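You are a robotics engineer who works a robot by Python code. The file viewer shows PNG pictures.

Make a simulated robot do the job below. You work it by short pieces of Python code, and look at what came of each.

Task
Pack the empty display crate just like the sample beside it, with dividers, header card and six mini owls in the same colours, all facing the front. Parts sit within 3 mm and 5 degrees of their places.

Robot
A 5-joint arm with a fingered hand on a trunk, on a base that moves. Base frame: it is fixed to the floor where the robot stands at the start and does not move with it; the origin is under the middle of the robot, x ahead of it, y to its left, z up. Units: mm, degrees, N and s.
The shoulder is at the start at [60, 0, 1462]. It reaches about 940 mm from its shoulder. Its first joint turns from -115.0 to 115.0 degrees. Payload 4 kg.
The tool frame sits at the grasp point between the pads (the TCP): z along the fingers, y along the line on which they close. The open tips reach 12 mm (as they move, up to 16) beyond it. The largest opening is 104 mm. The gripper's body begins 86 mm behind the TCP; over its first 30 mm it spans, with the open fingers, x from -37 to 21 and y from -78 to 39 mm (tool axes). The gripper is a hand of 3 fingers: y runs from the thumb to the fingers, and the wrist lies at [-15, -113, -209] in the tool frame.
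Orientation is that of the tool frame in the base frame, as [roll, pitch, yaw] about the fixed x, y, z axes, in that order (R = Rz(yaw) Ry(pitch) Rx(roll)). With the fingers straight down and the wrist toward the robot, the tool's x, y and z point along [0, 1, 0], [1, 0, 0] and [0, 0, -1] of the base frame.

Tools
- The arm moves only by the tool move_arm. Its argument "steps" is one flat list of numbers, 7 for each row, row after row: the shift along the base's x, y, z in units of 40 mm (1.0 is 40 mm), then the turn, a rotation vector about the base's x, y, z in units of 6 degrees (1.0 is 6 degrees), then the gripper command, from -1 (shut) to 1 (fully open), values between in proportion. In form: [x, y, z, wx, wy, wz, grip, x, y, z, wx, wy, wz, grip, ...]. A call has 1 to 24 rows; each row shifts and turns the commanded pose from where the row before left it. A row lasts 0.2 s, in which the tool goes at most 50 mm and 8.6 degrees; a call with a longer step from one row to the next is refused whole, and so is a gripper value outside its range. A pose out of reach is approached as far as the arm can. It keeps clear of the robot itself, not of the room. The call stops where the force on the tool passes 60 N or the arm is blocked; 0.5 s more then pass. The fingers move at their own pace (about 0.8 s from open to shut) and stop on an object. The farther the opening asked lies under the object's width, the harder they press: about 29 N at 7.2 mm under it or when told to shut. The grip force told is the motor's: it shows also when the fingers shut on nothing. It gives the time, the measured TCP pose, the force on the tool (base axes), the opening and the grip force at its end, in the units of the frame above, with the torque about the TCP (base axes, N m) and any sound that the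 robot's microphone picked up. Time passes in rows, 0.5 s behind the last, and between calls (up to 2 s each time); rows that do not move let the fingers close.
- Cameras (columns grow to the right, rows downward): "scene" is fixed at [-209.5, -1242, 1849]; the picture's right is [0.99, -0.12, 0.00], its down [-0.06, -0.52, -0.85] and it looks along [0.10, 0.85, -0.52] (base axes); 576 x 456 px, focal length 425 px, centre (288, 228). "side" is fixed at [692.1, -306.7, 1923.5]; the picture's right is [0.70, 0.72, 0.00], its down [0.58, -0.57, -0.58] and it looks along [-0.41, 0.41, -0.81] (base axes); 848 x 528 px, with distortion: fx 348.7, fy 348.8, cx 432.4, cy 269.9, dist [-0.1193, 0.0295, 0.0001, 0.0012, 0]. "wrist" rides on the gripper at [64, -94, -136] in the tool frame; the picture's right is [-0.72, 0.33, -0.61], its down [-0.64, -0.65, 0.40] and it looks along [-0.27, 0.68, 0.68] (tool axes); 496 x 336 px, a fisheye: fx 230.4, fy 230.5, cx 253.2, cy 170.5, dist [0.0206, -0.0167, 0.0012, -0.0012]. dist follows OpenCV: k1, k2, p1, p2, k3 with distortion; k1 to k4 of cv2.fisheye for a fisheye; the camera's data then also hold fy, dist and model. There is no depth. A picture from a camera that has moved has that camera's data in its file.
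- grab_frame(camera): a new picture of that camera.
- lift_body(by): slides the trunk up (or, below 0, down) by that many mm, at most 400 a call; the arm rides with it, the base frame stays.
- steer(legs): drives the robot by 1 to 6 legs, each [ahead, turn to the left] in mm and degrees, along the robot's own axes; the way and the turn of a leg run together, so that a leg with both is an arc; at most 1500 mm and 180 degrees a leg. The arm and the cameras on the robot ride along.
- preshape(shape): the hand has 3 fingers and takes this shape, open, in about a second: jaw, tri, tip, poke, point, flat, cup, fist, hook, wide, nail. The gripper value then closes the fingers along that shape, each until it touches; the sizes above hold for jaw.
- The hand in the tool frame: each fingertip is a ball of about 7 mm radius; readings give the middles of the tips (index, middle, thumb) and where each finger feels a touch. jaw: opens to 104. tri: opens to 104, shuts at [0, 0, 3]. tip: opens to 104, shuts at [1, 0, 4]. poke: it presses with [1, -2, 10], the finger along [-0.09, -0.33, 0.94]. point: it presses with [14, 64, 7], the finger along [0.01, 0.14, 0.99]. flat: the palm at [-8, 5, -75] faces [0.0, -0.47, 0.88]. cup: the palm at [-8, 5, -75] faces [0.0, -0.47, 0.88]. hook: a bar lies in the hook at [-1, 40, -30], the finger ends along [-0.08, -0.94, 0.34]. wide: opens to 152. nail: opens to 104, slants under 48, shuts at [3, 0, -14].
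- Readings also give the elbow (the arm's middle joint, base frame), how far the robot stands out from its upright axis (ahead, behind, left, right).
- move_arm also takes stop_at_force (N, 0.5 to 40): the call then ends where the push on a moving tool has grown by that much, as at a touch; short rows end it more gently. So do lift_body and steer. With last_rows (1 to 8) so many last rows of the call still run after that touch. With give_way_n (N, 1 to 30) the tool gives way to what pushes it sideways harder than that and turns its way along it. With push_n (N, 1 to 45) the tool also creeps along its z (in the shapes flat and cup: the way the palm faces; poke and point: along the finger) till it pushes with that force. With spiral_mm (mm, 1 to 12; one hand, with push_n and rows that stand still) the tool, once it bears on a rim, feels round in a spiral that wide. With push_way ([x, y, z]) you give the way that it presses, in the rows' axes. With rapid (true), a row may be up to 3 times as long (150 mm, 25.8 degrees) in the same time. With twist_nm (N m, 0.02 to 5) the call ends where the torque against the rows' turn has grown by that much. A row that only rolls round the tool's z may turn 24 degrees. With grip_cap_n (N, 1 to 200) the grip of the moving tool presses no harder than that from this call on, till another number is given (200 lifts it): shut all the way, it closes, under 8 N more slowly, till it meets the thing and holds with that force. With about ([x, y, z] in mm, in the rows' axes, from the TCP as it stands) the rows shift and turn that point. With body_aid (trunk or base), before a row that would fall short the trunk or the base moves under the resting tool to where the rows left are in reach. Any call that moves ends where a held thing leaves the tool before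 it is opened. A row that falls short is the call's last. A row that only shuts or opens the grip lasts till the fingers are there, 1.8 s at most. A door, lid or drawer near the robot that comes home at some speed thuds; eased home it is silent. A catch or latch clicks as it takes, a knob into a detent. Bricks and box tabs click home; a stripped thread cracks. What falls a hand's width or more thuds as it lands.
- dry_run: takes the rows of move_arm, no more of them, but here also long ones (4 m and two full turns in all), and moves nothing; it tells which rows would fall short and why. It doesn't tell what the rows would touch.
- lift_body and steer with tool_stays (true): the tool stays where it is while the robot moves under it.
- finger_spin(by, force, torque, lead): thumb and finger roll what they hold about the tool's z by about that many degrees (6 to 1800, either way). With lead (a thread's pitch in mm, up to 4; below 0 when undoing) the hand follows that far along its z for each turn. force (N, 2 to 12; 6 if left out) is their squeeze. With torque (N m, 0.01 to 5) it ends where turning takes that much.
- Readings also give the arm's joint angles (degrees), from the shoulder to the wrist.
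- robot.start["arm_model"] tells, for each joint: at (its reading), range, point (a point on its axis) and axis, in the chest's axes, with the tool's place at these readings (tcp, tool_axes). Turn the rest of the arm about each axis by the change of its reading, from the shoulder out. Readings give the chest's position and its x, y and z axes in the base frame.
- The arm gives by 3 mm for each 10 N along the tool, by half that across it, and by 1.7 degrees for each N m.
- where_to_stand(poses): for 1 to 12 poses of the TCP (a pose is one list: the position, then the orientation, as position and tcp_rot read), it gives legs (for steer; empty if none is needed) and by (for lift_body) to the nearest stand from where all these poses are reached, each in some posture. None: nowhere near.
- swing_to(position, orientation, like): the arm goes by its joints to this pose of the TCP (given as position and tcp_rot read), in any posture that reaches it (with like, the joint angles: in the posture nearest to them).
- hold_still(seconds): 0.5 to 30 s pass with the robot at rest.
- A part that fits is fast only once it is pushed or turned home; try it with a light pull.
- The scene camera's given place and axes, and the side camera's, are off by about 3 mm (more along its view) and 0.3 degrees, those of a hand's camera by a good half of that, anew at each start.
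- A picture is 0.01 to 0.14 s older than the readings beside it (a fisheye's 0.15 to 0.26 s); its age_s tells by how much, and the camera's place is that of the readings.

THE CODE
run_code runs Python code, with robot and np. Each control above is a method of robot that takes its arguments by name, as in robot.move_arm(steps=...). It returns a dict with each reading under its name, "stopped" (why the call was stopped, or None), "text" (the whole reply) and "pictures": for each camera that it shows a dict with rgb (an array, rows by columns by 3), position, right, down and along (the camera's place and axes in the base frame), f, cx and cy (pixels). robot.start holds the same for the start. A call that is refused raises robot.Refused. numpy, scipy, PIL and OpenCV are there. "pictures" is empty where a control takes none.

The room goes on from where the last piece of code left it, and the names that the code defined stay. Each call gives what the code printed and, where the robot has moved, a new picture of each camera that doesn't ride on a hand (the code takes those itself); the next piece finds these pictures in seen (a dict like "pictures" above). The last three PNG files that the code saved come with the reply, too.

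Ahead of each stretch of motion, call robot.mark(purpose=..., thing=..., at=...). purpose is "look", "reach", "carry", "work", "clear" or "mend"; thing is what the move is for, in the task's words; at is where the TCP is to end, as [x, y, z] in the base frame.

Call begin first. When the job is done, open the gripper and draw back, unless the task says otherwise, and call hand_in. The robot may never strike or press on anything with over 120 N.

Request:
begin()

```text
The code runs in /workdir/runs/start0.
time_s: 0.0
position: [310.0, -139.5, 1021.5]
tcp_rot: [152.2, -2.6, 56.3]
wrist_force: [-0.4, -0.2, -1.3]
torque: [-0.02, 0.0, 0.01]
gripper_width: 103.6
grip_force: 0.1
shape: jaw
fingertips: [[6.5, 57.5, 3.0], [-11.0, 58.9, 4.0], [0.6, -58.9, 2.0]]
joint angles: [32.5, 93.0, 0.0, 137.4, 0.0, -115.2, 2.8]
elbow: [344.1, -181.6, 1409.3]
trunk travel left (down, up): [-975.0, 15.0]
robot x, y, heading: [2.8, -0.8, 0.2]
stands out: [428.0, 286.0, 326.0, 326.0]
chest position: [-0.2, 1.4, 1463.3]
chest axes: [[1.0, 0.0, 0.0], [0.0, 1.0, 0.0], [0.0, 0.0, 1.0]]
at 0 s; pictures: scene, side
```

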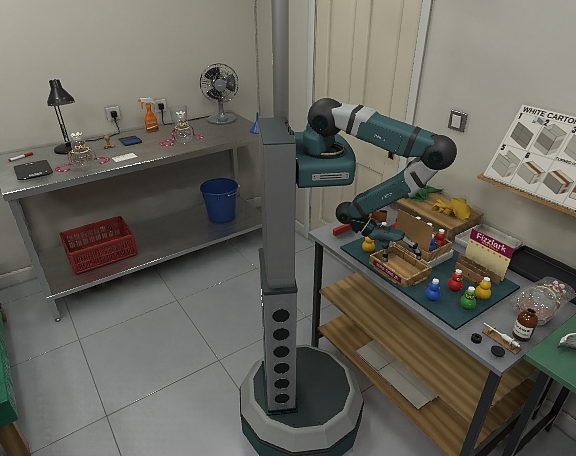

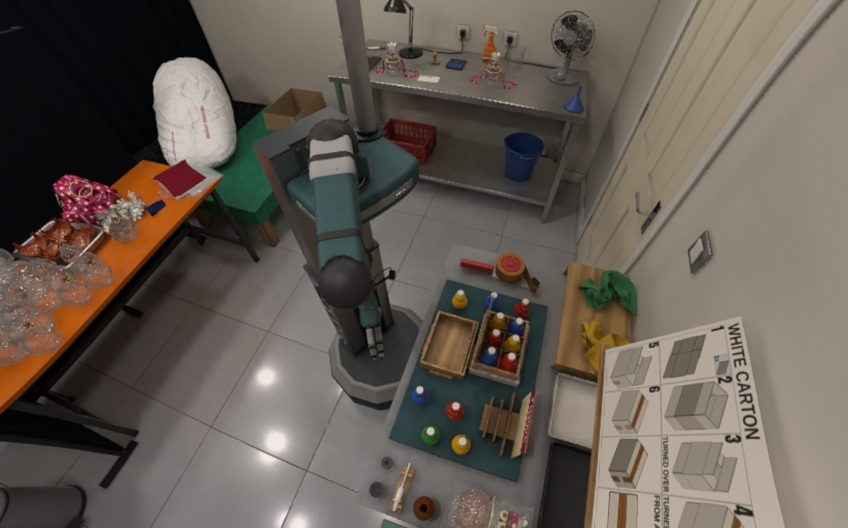

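```python
from PIL import Image
import cv2, json
print(robot.start.keys())
print(robot.start['text'])
print(robot.start['arm_model'])
P=robot.start['pictures']
for k,v in P.items():
    print(k,{a:b for a,b in v.items() if a!='rgb'})
def crop(img,x0,y0,x1,y1,s,name):
    im=Image.fromarray(img).crop((x0,y0,x1,y1)).resize((int((x1-x0)*s),int((y1-y0)*s)),Image.BICUBIC)
    im.save(name)
crop(P['side']['rgb'],370,260,570,500,5,'a.png')
crop(P['scene']['rgb'],330,180,560,350,5,'b.png')
w=robot.grab_frame(camera='wrist')
print(w.keys(), w['text'])
Image.fromarray(w['pictures']['wrist']['rgb']).resize((992,672)).save('c.png')
```

```text
dict_keys(['stopped', 'text', 'time_s', 'position', 'tcp_rot', 'wrist_force', 'torque', 'gripper_width', 'grip_force', 'shape', 'fingertips', 'joint angles', 'elbow', 'trunk travel left (down, up)', 'robot x, y, heading', 'stands out', 'chest position', 'chest axes', 'pictures', 'arm_model'])
time_s: 0.0
position: [310.0, -139.5, 1021.5]
tcp_rot: [152.2, -2.6, 56.3]
wrist_force: [-0.4, -0.2, -1.3]
torque: [-0.02, 0.0, 0.01]
gripper_width: 103.6
grip_force: 0.1
shape: jaw
fingertips: [[6.5, 57.5, 3.0], [-11.0, 58.9, 4.0], [0.6, -58.9, 2.0]]
joint angles: [32.5, 93.0, 0.0, 137.4, 0.0, -115.2, 2.8]
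elbow: [344.1, -181.6, 1409.3]
trunk travel left (down, up): [-975.0, 15.0]
robot x, y, heading: [2.8, -0.8, 0.2]
stands out: [428.0, 286.0, 326.0, 326.0]
chest position: [-0.2, 1.4, 1463.3]
chest axes: [[1.0, 0.0, 0.0], [0.0, 1.0, 0.0], [0.0, 0.0, 1.0]]
{'at': [32.53, 92.95, 0.0, 137.43, 0.0, -115.17, 2.79], 'range': [[-112.0, 112.0], [-18.0, 155.0], [0.0, 0.0], [2.0, 147.0], [0.0, 0.0], [-115.0, 115.0], [-172.0, 172.0]], 'point': [[60.0, 0.0, -99.9], [60.0, 0.0, 0.1], [145.7, -54.7, -5.2], [344.1, -181.2, -54.7], [290.5, -147.0, -155.9], [133.9, -47.1, -309.7], [187.3, -81.2, -339.5]], 'axis': [[0.0, 0.0, -1.0], [0.5377, 0.8432, 0.0], [0.0, 0.0, 0.0], [0.5377, 0.8432, 0.0], [0.0, 0.0, 0.0], [0.5377, 0.8432, 0.0], [0.7628, -0.4864, -0.426]], 'slides': [False, False, False, False, False, False, False], 'tcp': [310.1, -139.6, -441.1], 'tool_axes': [[0.5545, 0.831, 0.0441], [0.7247, -0.5083, 0.4653], [0.4091, -0.2261, -0.884]]}
scene {'position': array([ -209.5, -1242. ,  1849. ]), 'right': array([ 0.9926, -0.1216,  0.    ]), 'down': array([-0.0631, -0.5151, -0.8548]), 'along': array([ 0.1039,  0.8485, -0.5189]), 'f': 425.2, 'cx': 288.0, 'cy': 228.0, 'age_s': 0.049}
wrist {'position': array([ 221.2,   -7.3, 1100.1]), 'right': array([-0.4128, -0.6259,  0.6618]), 'down': array([-0.6628, -0.292 , -0.6896]), 'along': array([ 0.6247, -0.7232, -0.2943]), 'f': 230.4, 'cx': 253.2, 'cy': 170.5, 'fy': 230.5, 'dist': array([ 0.0206, -0.0167,  0.0012, -0.0012]), 'model': 'fisheye', 'age_s': 0.192}
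side {'position': array([ 692.1, -306.7, 1923.5]), 'right': array([0.699 , 0.7151, 0.    ]), 'down': array([ 0.5826, -0.5695, -0.5798]), 'along': array([-0.4146,  0.4053, -0.8148]), 'f': 348.7, 'cx': 432.4, 'cy': 269.9, 'fy': 348.8, 'dist': array([-1.193e-01,  2.950e-02,  1.000e-04,  1.200e-03,  0.000e+00]), 'model': 'radial', 'age_s': 0.023}
dict_keys(['stopped', 'text', 'taken', 'pictures']) taken
at 0 s; pictures: a.png, b.png, c.png
```

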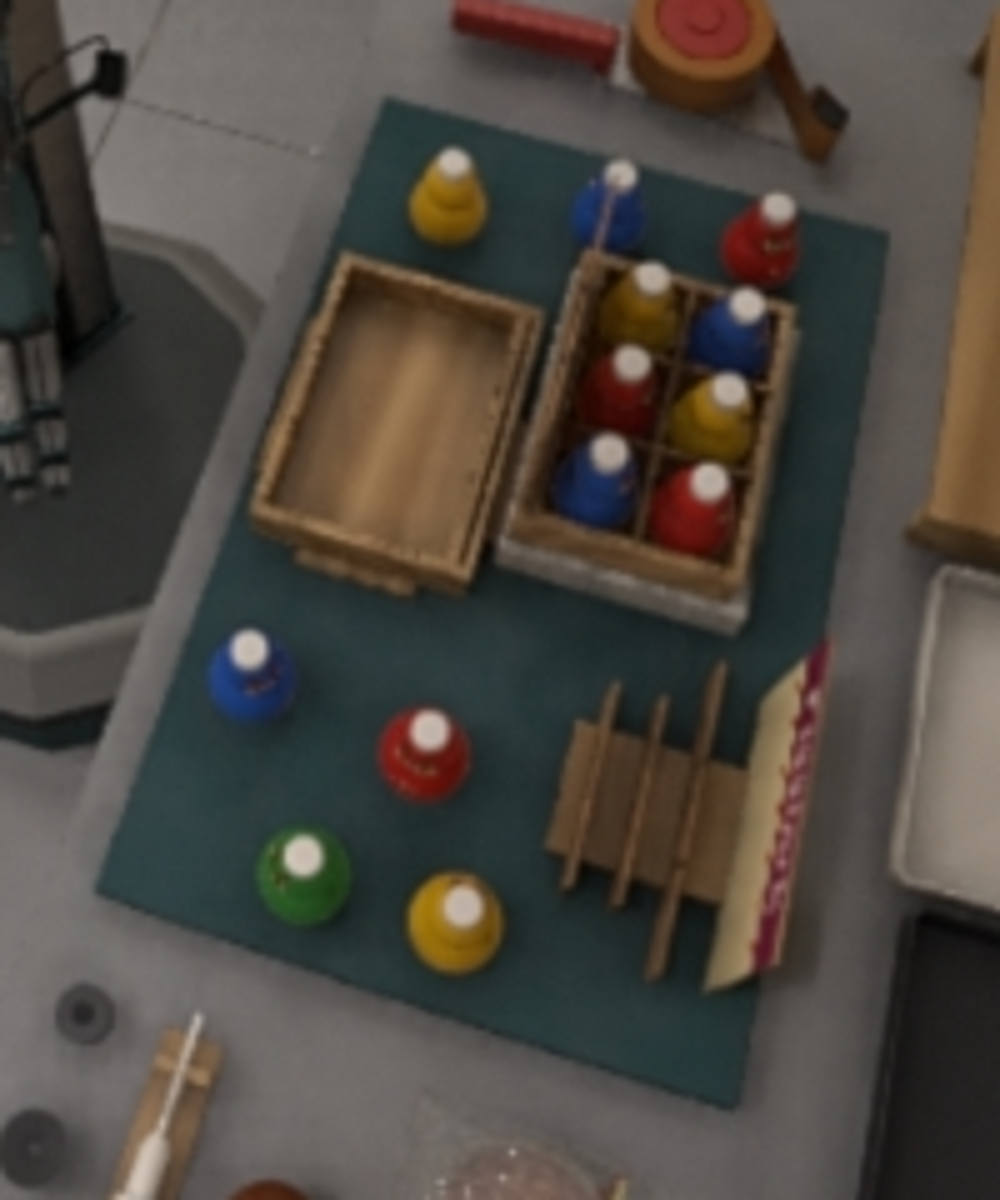

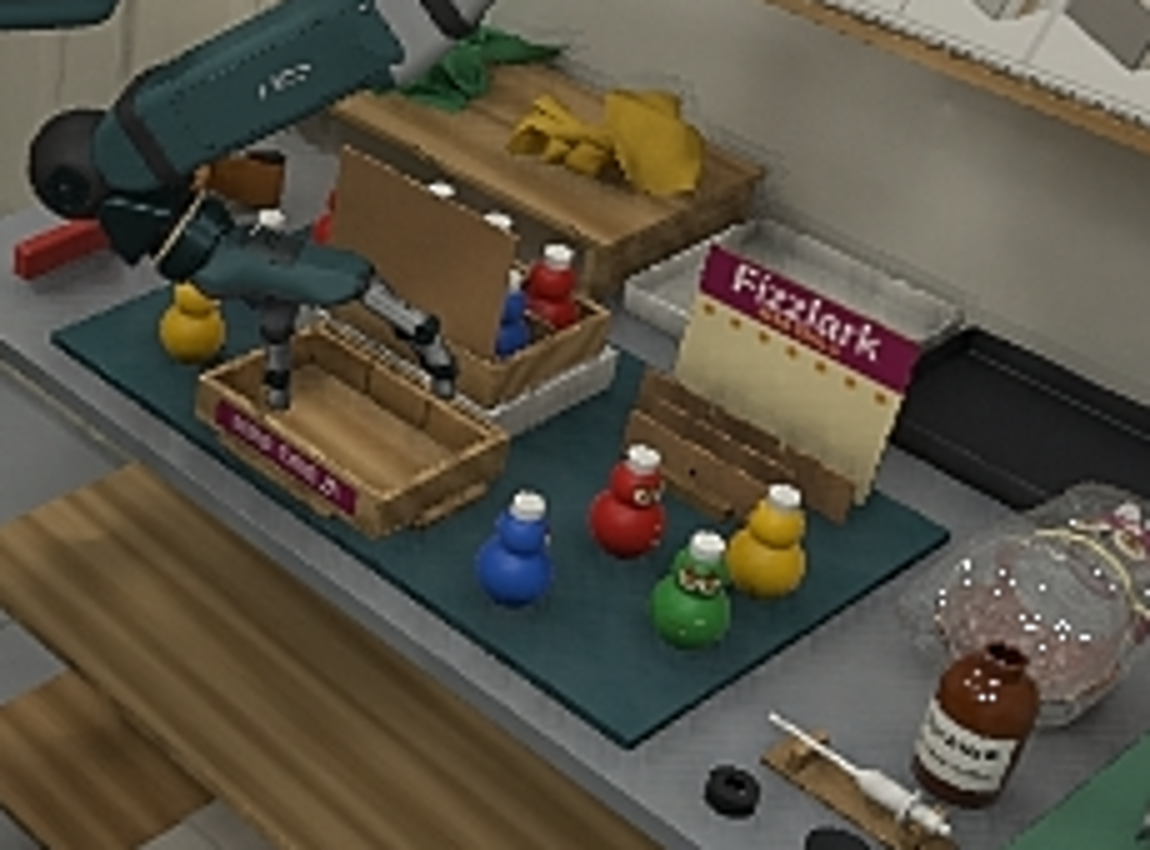

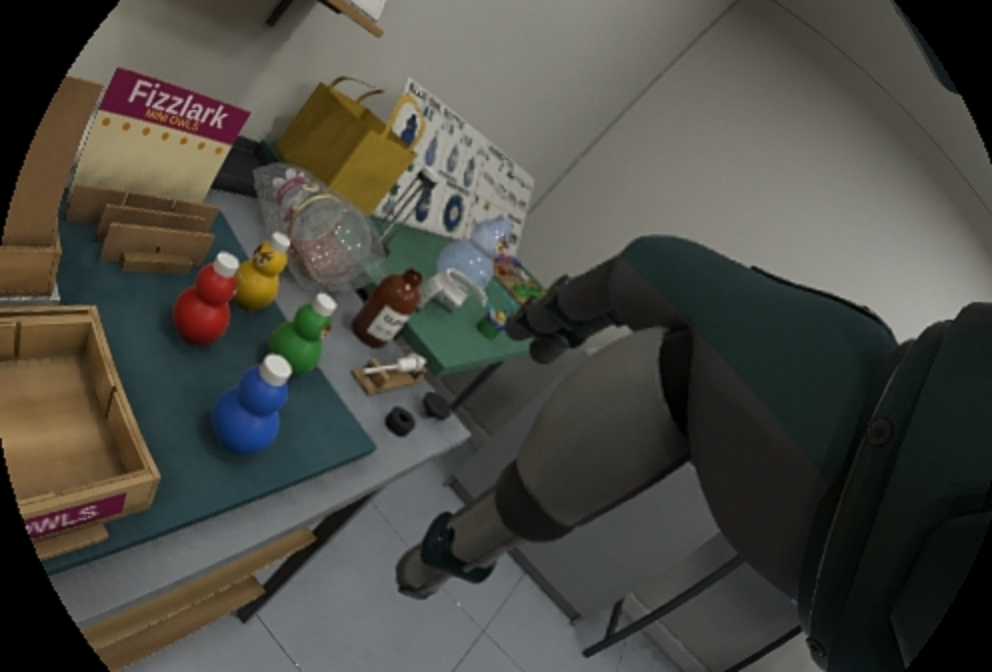

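```python
from scipy.spatial.transform import Rotation as Rot
from scipy.optimize import least_squares
from PIL import ImageDraw
import pickle,time
def grab(cam,n=1):
    acc=None
    for i in range(n):
        p=robot.grab_frame(camera=cam)['pictures'][cam]
        acc=p['rgb'].astype(float) if acc is None else acc+p['rgb']
    p=dict(p); p['f32']=(acc/n).astype(np.float32); p['rgb']=np.clip(acc/n+.5,0,255).astype(np.uint8)
    return p
def camR(c): 
    R=np.array([c['right'],c['down'],c['along']],float)
    u,s,vt=np.linalg.svd(R); return u@vt
def proj(c,X):
    X=np.asarray(X,float); Y=(X-c['position'])@camR(c).T
    fx=c['f'];fy=c.get('fy',fx);m=c.get('model')
    if m=='fisheye':
        r=np.hypot(Y[...,0],Y[...,1]);th=np.arctan2(r,Y[...,2]);k=c['dist']
        td=th*(1+k[0]*th**2+k[1]*th**4+k[2]*th**6+k[3]*th**8)
        x=Y[...,0]/np.maximum(r,1e-9)*td;y=Y[...,1]/np.maximum(r,1e-9)*td
    else:
        x=Y[...,0]/Y[...,2];y=Y[...,1]/Y[...,2]
        if m=='radial':
            k1,k2,p1,p2,k3=c['dist'];r2=x*x+y*y;g=1+k1*r2+k2*r2**2+k3*r2**3
            x,y=x*g+2*p1*x*y+p2*(r2+2*x*x),y*g+p1*(r2+2*y*y)+2*p2*x*y
    return np.stack([fx*x+c['cx'],fy*y+c['cy']],-1)
def ray(c,uv):
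    uv=np.asarray(uv,float);fx=c['f'];fy=c.get('fy',fx);m=c.get('model')
    x=(uv[...,0]-c['cx'])/fx;y=(uv[...,1]-c['cy'])/fy
    if m=='fisheye':
        td=np.hypot(x,y);th=td.copy();k=c['dist']
        for i in range(20): th=td/(1+k[0]*th**2+k[1]*th**4+k[2]*th**6+k[3]*th**8)
        s=np.sin(th)/np.maximum(td,1e-9); d=np.stack([x*s,y*s,np.cos(th)],-1)
    else:
        if m=='radial':
            k1,k2,p1,p2,k3=c['dist'];x0,y0=x.copy(),y.copy()
            for i in range(30):
                r2=x*x+y*y;g=1+k1*r2+k2*r2**2+k3*r2**3
                x,y=(x0-2*p1*x*y-p2*(r2+2*x*x))/g,(y0-p1*(r2+2*y*y)-2*p2*x*y)/g
        d=np.stack([x,y,np.ones_like(x)],-1); d/=np.linalg.norm(d,axis=-1,keepdims=True)
    return d@camR(c)
def onz(c,uv,z):
    d=ray(c,uv);t=(z-c['position'][2])/d[...,2];return c['position']+d*t[...,None]
def tri(*obs):
    A=np.zeros((3,3));b=np.zeros(3)
    for c,uv in obs:
        d=ray(c,uv);M=np.eye(3)-np.outer(d,d);A+=M;b+=M@c['position']
    X=np.linalg.solve(A,b)
    return X,[np.round(proj(c,X)-uv,1) for c,uv in obs]
def zoom(c,x0,y0,x1,y1,s,name,pts=None,lines=None,grid=10,gain=1.0):
    # continuous coords: pixel i covers [i,i+1)
    img=c['rgb'] if gain==1 else np.clip(c['rgb']*gain,0,255).astype(np.uint8)
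    im=Image.fromarray(img).crop((x0,y0,x1,y1)).resize((int((x1-x0)*s),int((y1-y0)*s)),Image.BICUBIC)
    d=ImageDraw.Draw(im)
    if grid:
        for x in range((x0//grid+1)*grid,x1,grid):
            d.line([((x-x0)*s,0),((x-x0)*s,6)],fill=(255,255,0)); d.text(((x-x0)*s+2,6),str(x),fill=(255,255,0))
        for y in range((y0//grid+1)*grid,y1,grid):
            d.line([(0,(y-y0)*s),(6,(y-y0)*s)],fill=(255,255,0)); d.text((8,(y-y0)*s-5),str(y),fill=(255,255,0))
    if pts is not None:
        for p in pts:
            u,v=(proj(c,p)-[x0,y0])*s; d.ellipse([u-2,v-2,u+2,v+2],outline=(0,255,255))
    if lines is not None:
        for L in lines:
            L=np.asarray(L,float); Q=np.concatenate([np.linspace(L[i],L[i+1],8) for i in range(len(L)-1)])
            uv=(proj(c,Q)-[x0,y0])*s; d.line([tuple(q) for q in uv],fill=(0,255,255))
    im.save(name)
t=time.time()
S0=grab('side',8);C0=grab('scene',8);W0=grab('wrist',8)
print(time.time()-t)
zoom(S0,410,280,540,400,9,'a.png',gain=1.3)
zoom(S0,385,370,545,490,8,'b.png',gain=1.3)
zoom(C0,350,200,530,335,7,'c.png',gain=1.3)
```

```text
18.621160984039307
at 0 s; pictures: a.png, b.png, c.png
```

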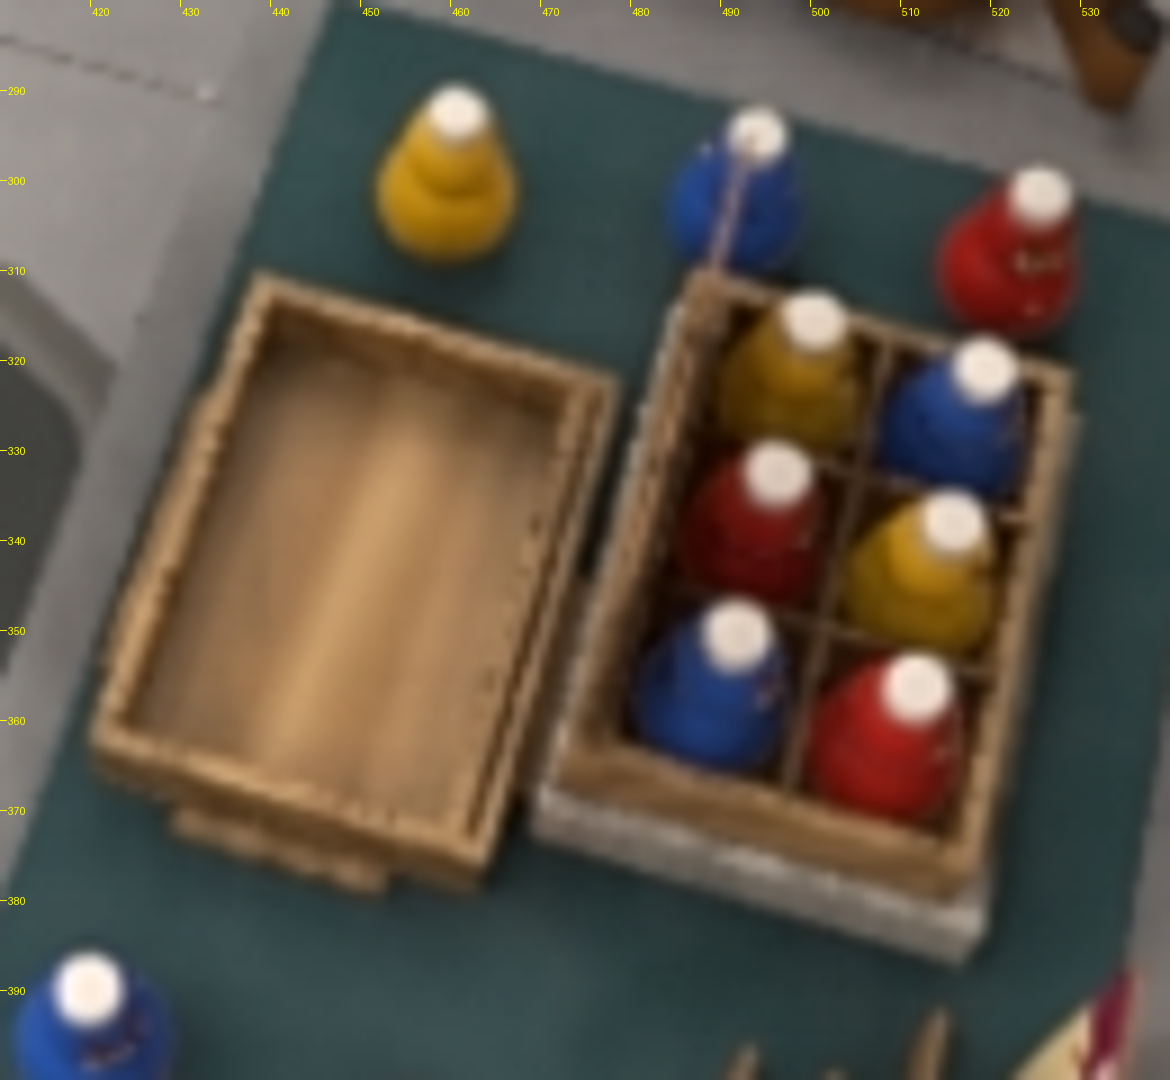

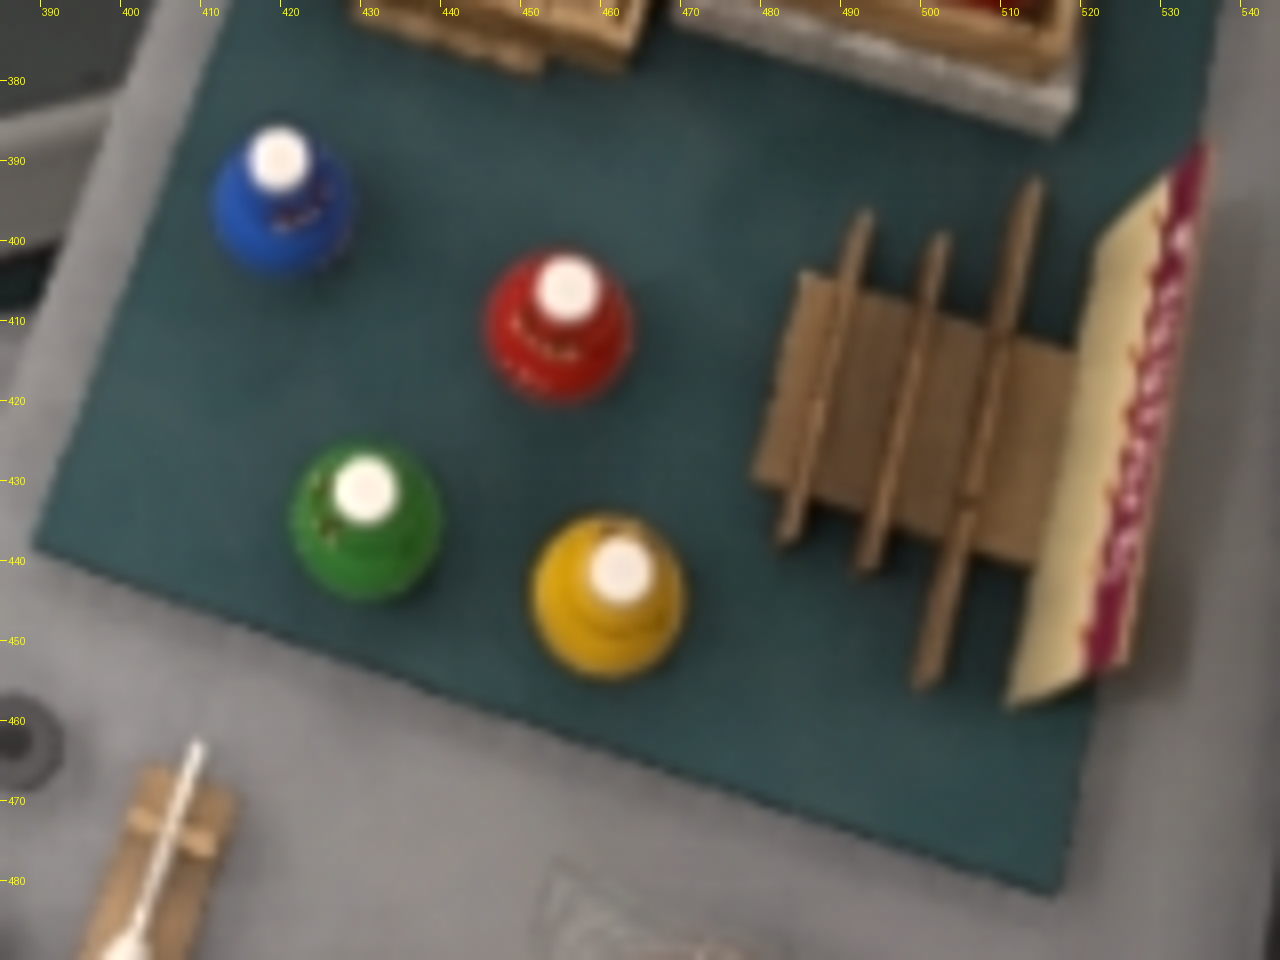

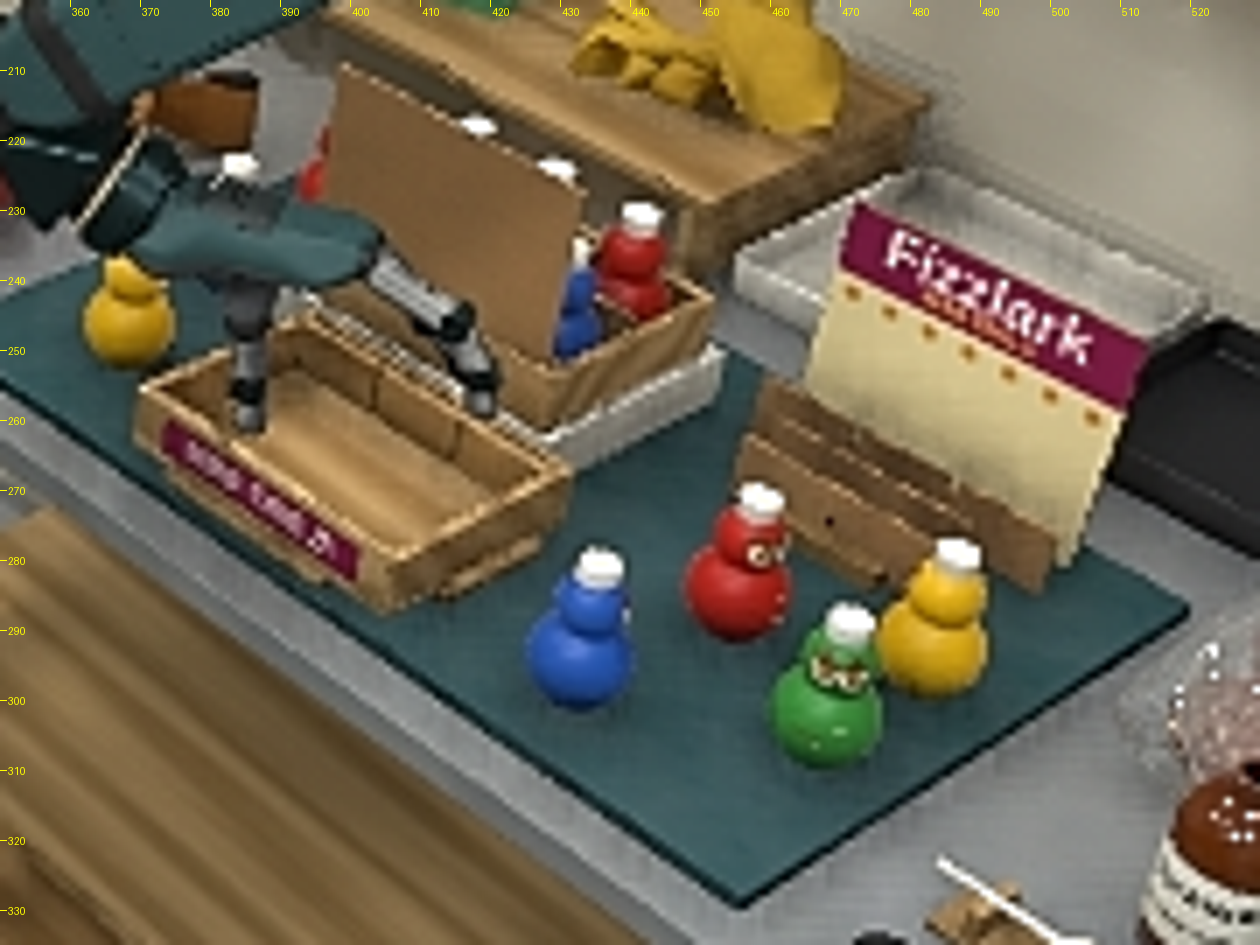

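```python
def A(x,y): return np.array([410+x/9,280+y/9])
def B(x,y): return np.array([385+x/8,370+y/8])
def Cc(x,y): return np.array([350+x/7,200+y/7])
pairs={
'mat near right':(B(33,546),Cc(741,905)),
'mat far right':(B(1057,893),Cc(1189,605)),
'crate FL':(A(257,273),Cc(137,390)),
'crate FR':(A(90,740),Cc(395,565)),
'crate BR':(A(488,866),Cc(571,466)),
'crate BL':(A(620,377),Cc(310,310)),
'blue cap':(B(279,159),Cc(601,559)),
'red cap':(B(568,288),Cc(762,494)),
'green cap':(B(366,488),Cc(851,615)),
'yel cap':(B(622,568),Cc(959,549)),
'blue body':(B(284,206),Cc(580,656)),
'red body':(B(558,328),Cc(737,588)),
'green body':(B(367,522),Cc(825,712)),
'yel body':(B(609,596),Cc(933,643)),
'yelL body':(A(447,192),Cc(129,321)),
'blueL cap':(A(758,135),Cc(238,162)),
'samp red cap':(A(917,688),Cc(642,211)),
'hdr TL':(B(1207,141),Cc(855,201)),
'hdr TR':(B(1130,662),Cc(1149,344)),
'long TL':(B(1038,176),Cc(765,379)),
'long TR':(B(933,672),Cc(1056,540)),
'short1 TL':(B(868,209),Cc(745,436)),
'samp hdr TL':(A(752,138),Cc(342,63)),
}
for k,(a,b) in pairs.items():
    X,r=tri((S0,a),(C0,b)); print(k,X.round(1),r)
zoom(W0,0,20,200,300,4,'a.png',gain=1.4)
zoom(W0,20,70,140,160,10,'b.png',gain=1.6)
zoom(C0,290,170,576,456,4,'c.png',gain=1.3,grid=20)
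```

```text
mat near right [ 476.7 -275.8  818.3] [array([ 0. , -0.3]), array([0.2, 0.1])]
mat far right [816.6 -97.6 824.2] [array([-0.1, -0.6]), array([0.5, 0.2])]
crate FL [289.1 116.9 862.1] [array([-0. , -0.1]), array([0.1, 0.1])]
crate FR [379.9 -56.6 861.3] [array([-0. , -0.4]), array([0.3, 0.2])]
crate BR [507.8  11.  863.8] [array([-0.1, -1.1]), array([0.8, 0.5])]
crate BL [416.  183.5 862.8] [array([-0. , -0.4]), array([0.2, 0.2])]
blue cap [ 455.1 -126.   912. ] [array([-0. , -0.6]), array([0.5, 0.3])]
red cap [560.3 -84.9 912.7] [array([-0. , -0.6]), array([0.4, 0.2])]
green cap [ 558.9 -183.1  912.1] [array([-0. , -0.7]), array([0.5, 0.3])]
yel cap [ 638.3 -140.1  912.4] [array([-0. , -0.5]), array([0.4, 0.2])]
blue body [ 455.2 -126.2  849.1] [array([-0. , -0.5]), array([0.4, 0.2])]
red body [560.  -84.8 850.5] [array([-0. , -0.5]), array([0.4, 0.2])]
green body [ 559.5 -183.6  850. ] [array([-0. , -0.6]), array([0.5, 0.3])]
yel body [ 638.8 -140.8  851.8] [array([-0. , -0.3]), array([0.2, 0.1])]
yelL body [310.8 201.4 851.3] [array([-0. , -0.4]), array([0.3, 0.3])]
blueL cap [396.7 276.3 911.6] [array([-0. , -0.9]), array([0.5, 0.5])]
samp red cap [582.4 126.5 954.1] [array([-0.1, -0.9]), array([0.6, 0.4])]
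hdr TL [689.5  93.3 973.4] [array([-0.1, -0.8]), array([0.5, 0.3])]
hdr TR [774.5 -57.7 971.1] [array([-0.1, -0.7]), array([0.4, 0.2])]
long TL [652.4  81.4 863.8] [array([-0. , -0.1]), array([0.1, 0. ])]
long TR [737.1 -81.6 864.1] [array([-0. , -0.2]), array([0.1, 0.1])]
short1 TL [614.1  26.1 865.7] [array([-0. , -0.4]), array([0.3, 0.2])]
samp hdr TL [ 426.3  214.6 1013.5] [array([-0. , -0.6]), array([0.4, 0.3])]
at 0 s; pictures: a.png, b.png, c.png
```

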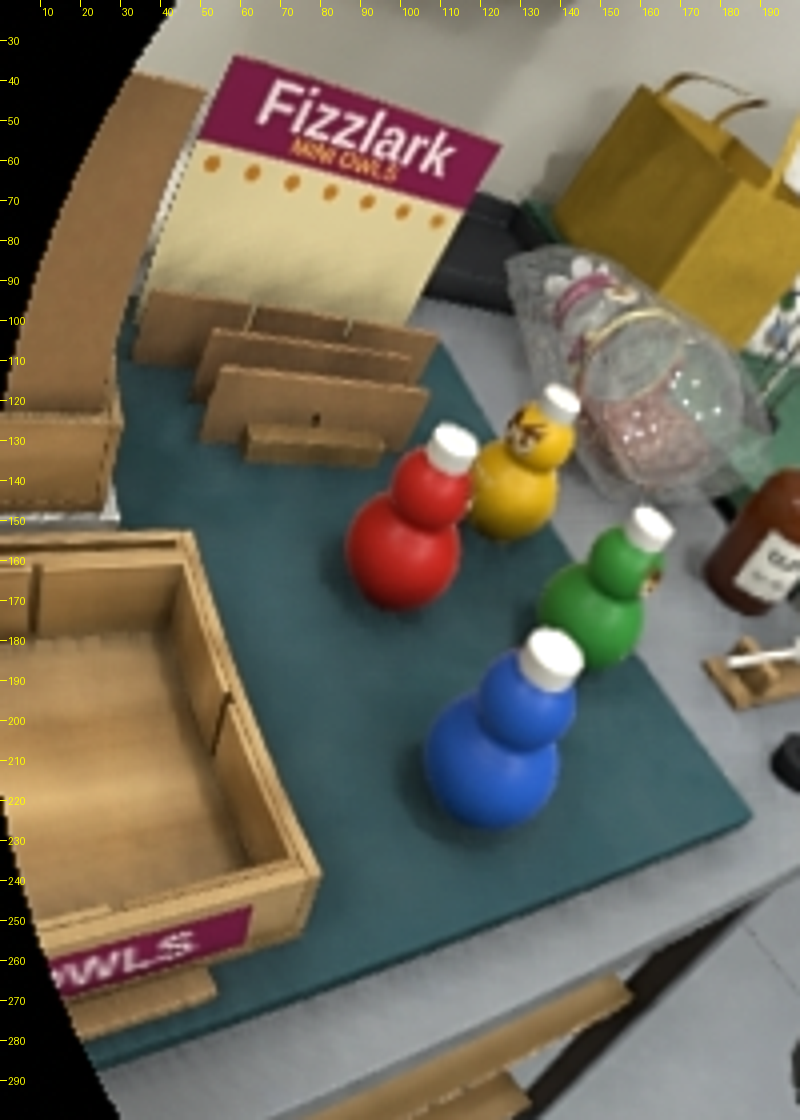

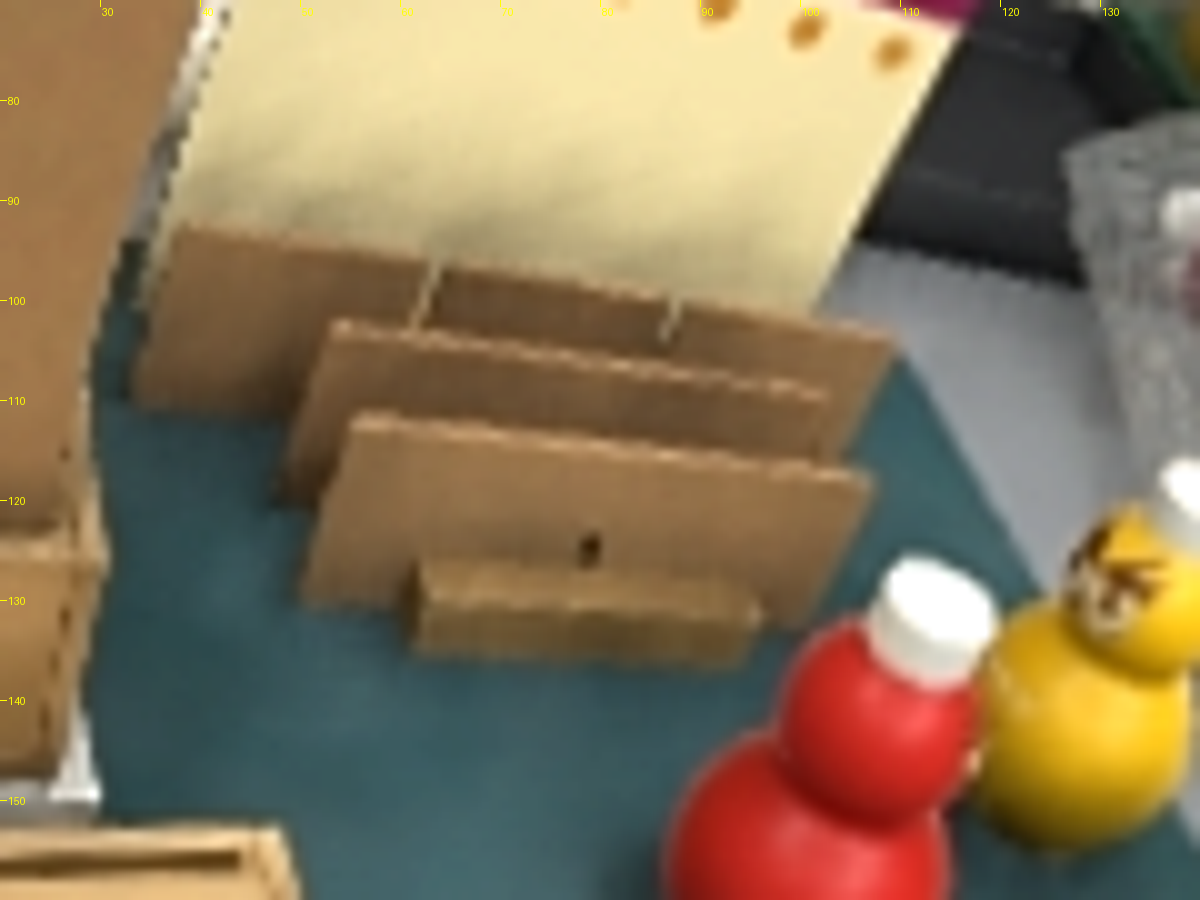

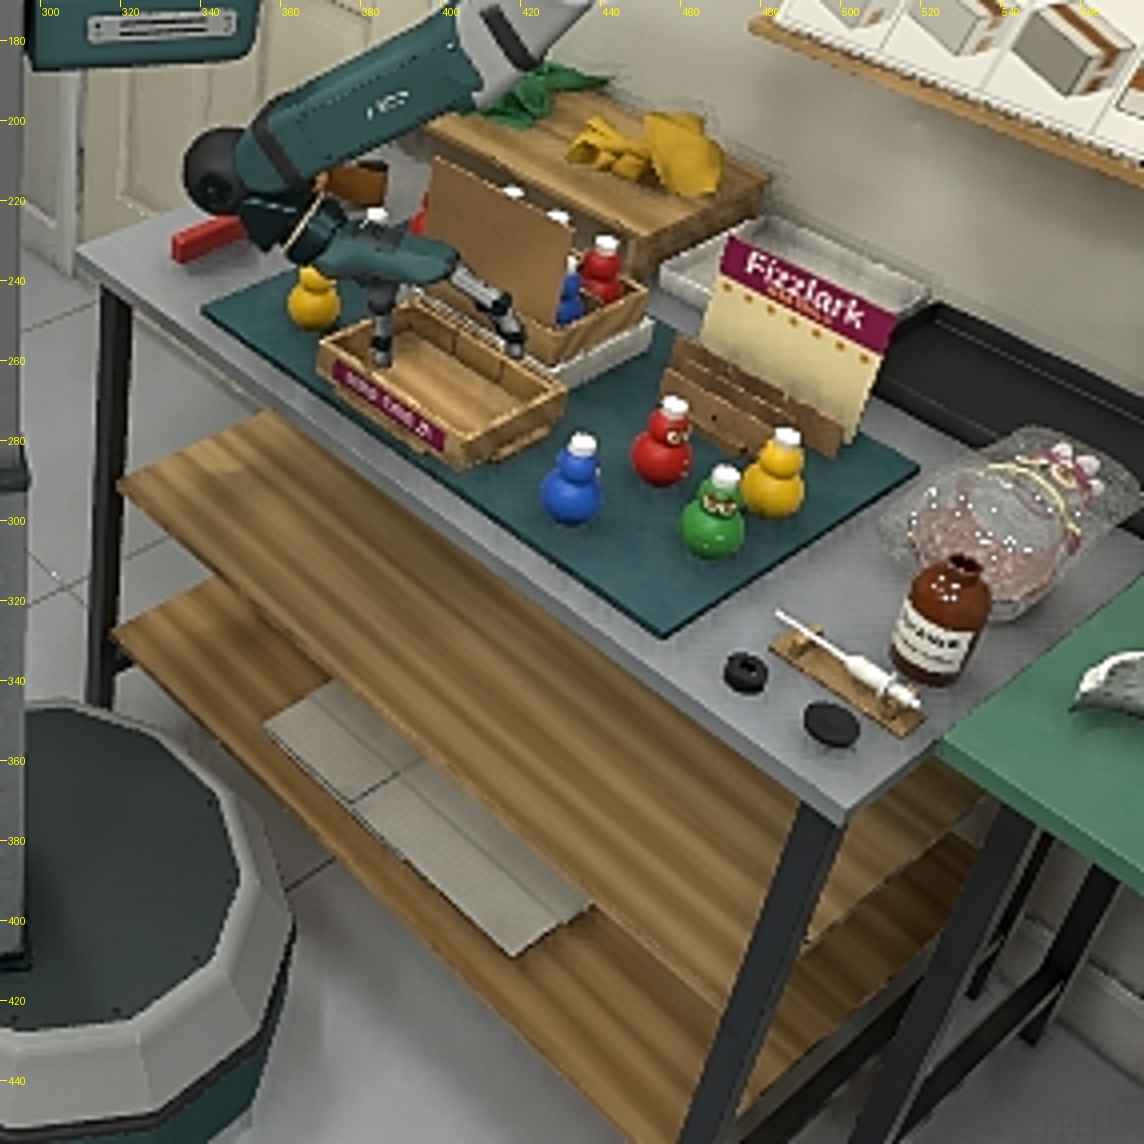

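```python
PSI=np.radians(27.7)
def mkT(psi):
    return np.array([[np.cos(psi),-np.sin(psi),0],[np.sin(psi),np.cos(psi),0],[0,0,1]])
TR=mkT(PSI)
def T2B(p): return np.asarray(p,float)@TR.T
def B2T(p): return np.asarray(p,float)@TR
def D(x,y): return np.array([290+x/4,170+y/4])
print('table corners',B2T(onz(C0,D(77,250),818)).round(),B2T(onz(C0,D(845,811),818)).round())
print('green corner',[B2T(onz(C0,D(940,735),z)).round() for z in (750,818,850)], [B2T(onz(C0,D(1143,860),z)).round() for z in (750,818,850)])
for nm,p in [('shelf1',D(118,485)),('shelf2',D(110,635)),('shelf2b',D(640,1143))]:
    print(nm,[B2T(onz(C0,p,z)).round() for z in (150,200,250,300,400,450,500)])
# orthomaps
def ortho(c,z,u0,u1,v0,v1,s,gain=1.3):
    us=np.arange(u1,u0,-1/s)-.5/s;vs=np.arange(v1,v0,-1/s)-.5/s
    V,U=np.meshgrid(vs,us);X=T2B(np.stack([U,V,np.full_like(U,z)],-1))
    uv=proj(c,X).astype(np.float32)-0.5
    ok=((X-c['position'])@np.array(c['along']))>0
    im=cv2.remap(c['f32'],uv[...,0],uv[...,1],cv2.INTER_CUBIC)*gain*ok[...,None]
    return np.clip(im,0,255).astype(np.uint8)
def saveortho(im,u0,u1,v0,v1,s,g,name,lines=False):
    I=Image.fromarray(im);d=ImageDraw.Draw(I)
    for u in range(int(np.ceil(u0/g))*g,int(u1),g):
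        y=(u1-u)*s;d.line([(0,y),(I.width if lines else 8,y)],fill=(255,255,0));d.text((10,y-5),str(u),fill=(255,255,0))
    for v in range(int(np.ceil(v0/g))*g,int(v1),g):
        x=(v1-v)*s;d.line([(x,0),(x,I.height if lines else 8)],fill=(255,255,0));d.text((x+2,10),str(v),fill=(255,255,0))
    I.save(name)
a=(-1500,1000,-1600,1200,0.35)
saveortho(ortho(S0,0,*a),*a,200,'a.png')
saveortho(ortho(C0,0,*a),*a,200,'b.png')
r0=robot.start
R0=Rot.from_euler('xyz',r0['tcp_rot'],degrees=True).as_matrix();p0=np.array(r0['position'])
def toolplane(c,R,p,x,y0,y1,z0,z1,s,gain=1.3):
    ys=np.arange(y0,y1,1/s);zs=np.arange(z0,z1,1/s);Y,Z=np.meshgrid(ys,zs)
    X=np.stack([np.full_like(Y,x),Y,Z],-1)@R.T+p
    uv=proj(c,X).astype(np.float32)-0.5
    im=np.clip(cv2.remap(c['f32'],uv[...,0],uv[...,1],cv2.INTER_CUBIC)*gain,0,255).astype(np.uint8)
    I=Image.fromarray(im);d=ImageDraw.Draw(I)
    for y in range(y0,y1,20): d.line([((y-y0)*s,0),((y-y0)*s,I.height)],fill=(120,120,0));d.text(((y-y0)*s+2,2),str(y),fill=(255,255,0))
    for z in range(z0,z1,20): d.line([(0,(z-z0)*s),(I.width,(z-z0)*s)],fill=(120,120,0));d.text((2,(z-z0)*s+2),str(z),fill=(255,255,0))
    return I
toolplane(C0,R0,p0,-8,-180,100,-260,40,3.5,1.6).save('c.png')
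```

```text
table corners [261. 306. 818.] [ 253. -656.  818.]
green corner [array([ 458., -633.,  750.]), array([ 383., -656.,  818.]), array([ 347., -666.,  850.])] [array([ 467., -791.,  750.]), array([ 391., -804.,  818.]), array([ 355., -810.,  850.])]
shelf1 [array([561., 568., 150.]), array([522., 522., 200.]), array([483., 476., 250.]), array([444., 430., 300.]), array([366., 337., 400.]), array([327., 291., 450.]), array([288., 245., 500.])]
shelf2 [array([352., 322., 150.]), array([319., 283., 200.]), array([287., 244., 250.]), array([254., 205., 300.]), array([188., 127., 400.]), array([155.,  88., 450.]), array([123.,  49., 500.])]
shelf2b [array([ 353., -554.,  150.]), array([ 320., -567.,  200.]), array([ 287., -581.,  250.]), array([ 255., -594.,  300.]), array([ 189., -620.,  400.]), array([ 156., -633.,  450.]), array([ 123., -647.,  500.])]
at 0 s; pictures: a.png, b.png, c.png
```

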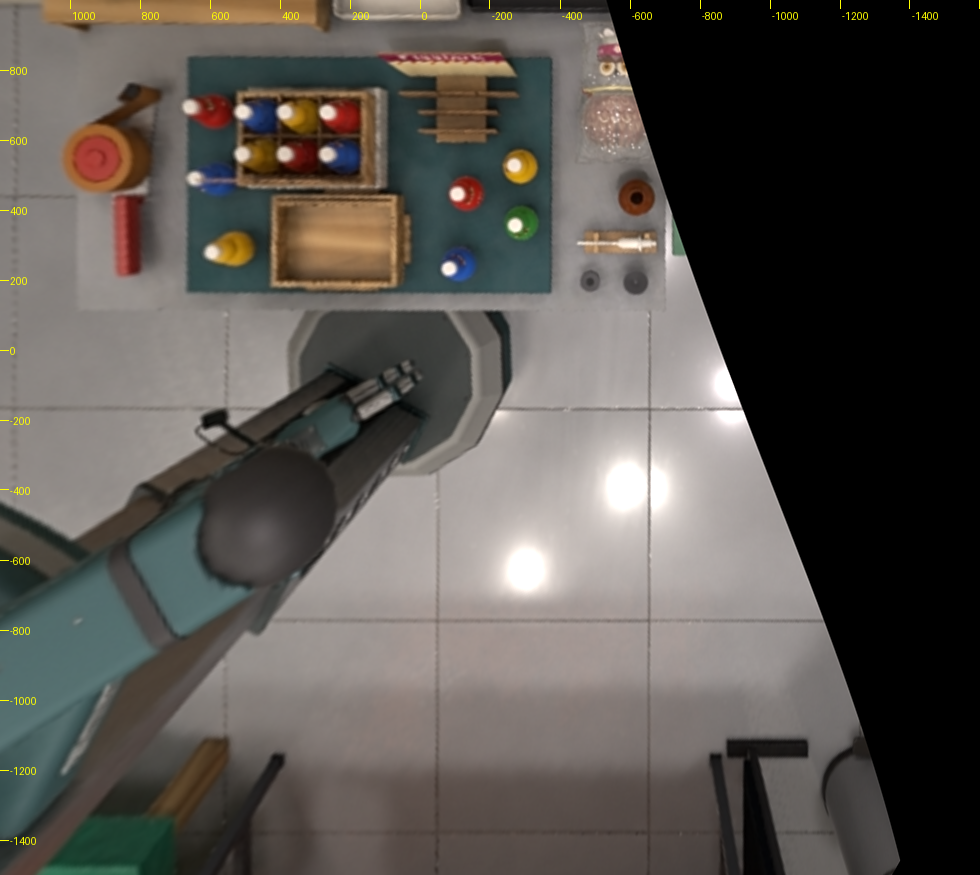

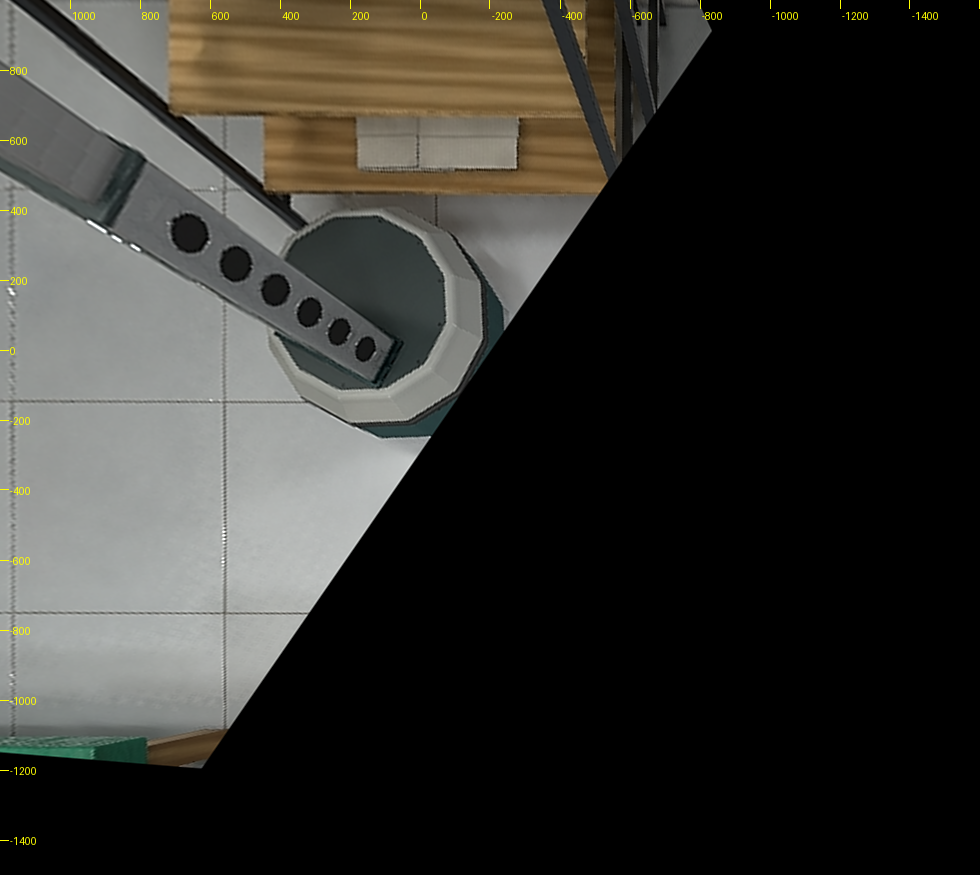

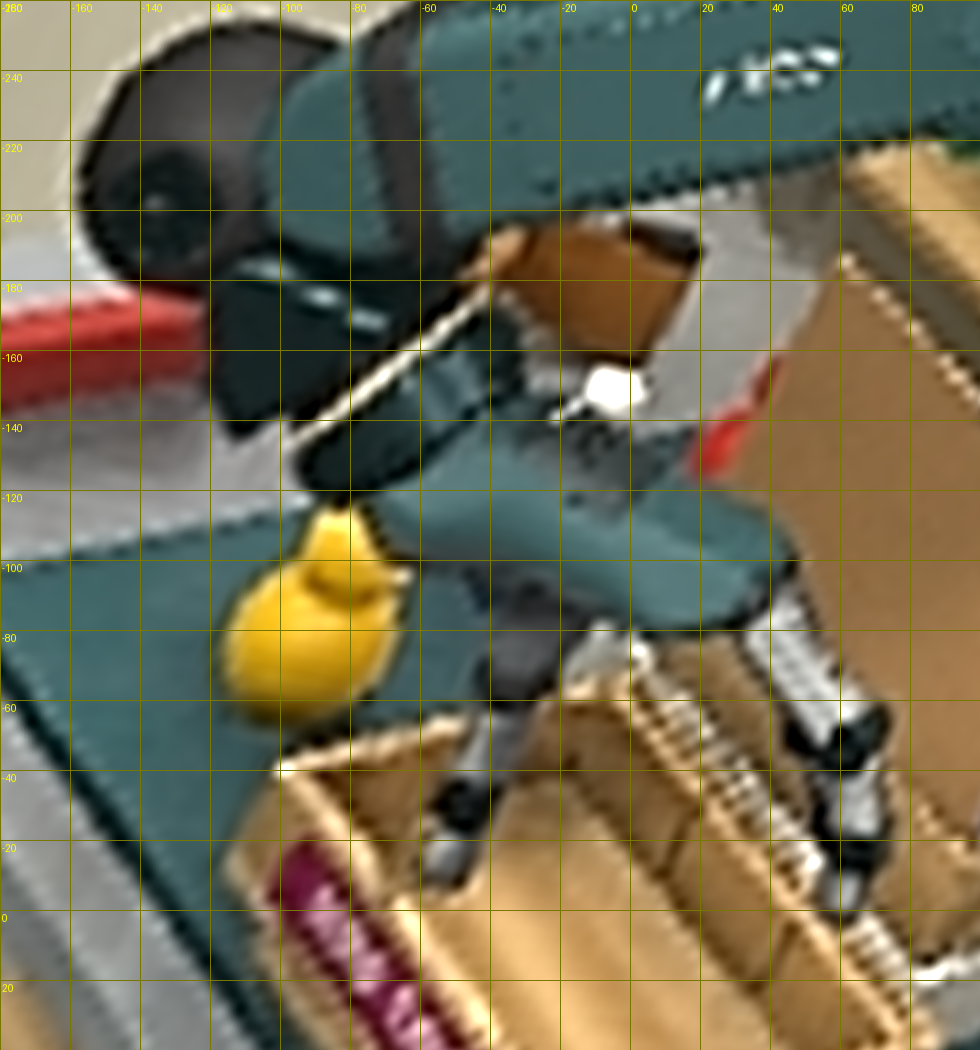

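```python
def circ(c,r,z,n=36): 
    a=np.linspace(0,2*np.pi,n+1);return np.stack([c[0]+r*np.cos(a),c[1]+r*np.sin(a),np.full_like(a,z)],-1)
wr=p0+R0@np.array([-15,-113,-209.])
known=[wr,np.array(r0['elbow']),np.array([59.8,1.6,1463.3])]+[p0+R0@np.array(t) for t in r0['fingertips']]
zoom(C0,220,320,400,456,6,'a.png',lines=[circ((3,-1),286,0),circ((3,-1),286,250)],gain=1.3)
zoom(C0,290,85,470,275,6,'b.png',pts=known,gain=1.5)
zoom(S0,290,220,440,420,6,'c.png',pts=known,lines=[circ((3,-1),286,250)],gain=1.6)
# shelf edge from wrist
for z in (400,450,480,500,550): print(z,B2T(onz(W0,np.array([157.5,266.5]),z)).round(),B2T(onz(W0,np.array([156,263.]),z)).round(),B2T(onz(C0,D(118,485),z)).round())
```

```text
400 [ 332. -666.  400.] [ 347. -671.  400.] [366. 337. 400.]
450 [ 322. -627.  450.] [ 336. -630.  450.] [327. 291. 450.]
480 [ 316. -603.  480.] [ 329. -606.  480.] [304. 263. 480.]
500 [ 312. -587.  500.] [ 325. -590.  500.] [288. 245. 500.]
550 [ 302. -547.  550.] [ 314. -550.  550.] [249. 199. 550.]
at 0 s; pictures: a.png, b.png, c.png
```

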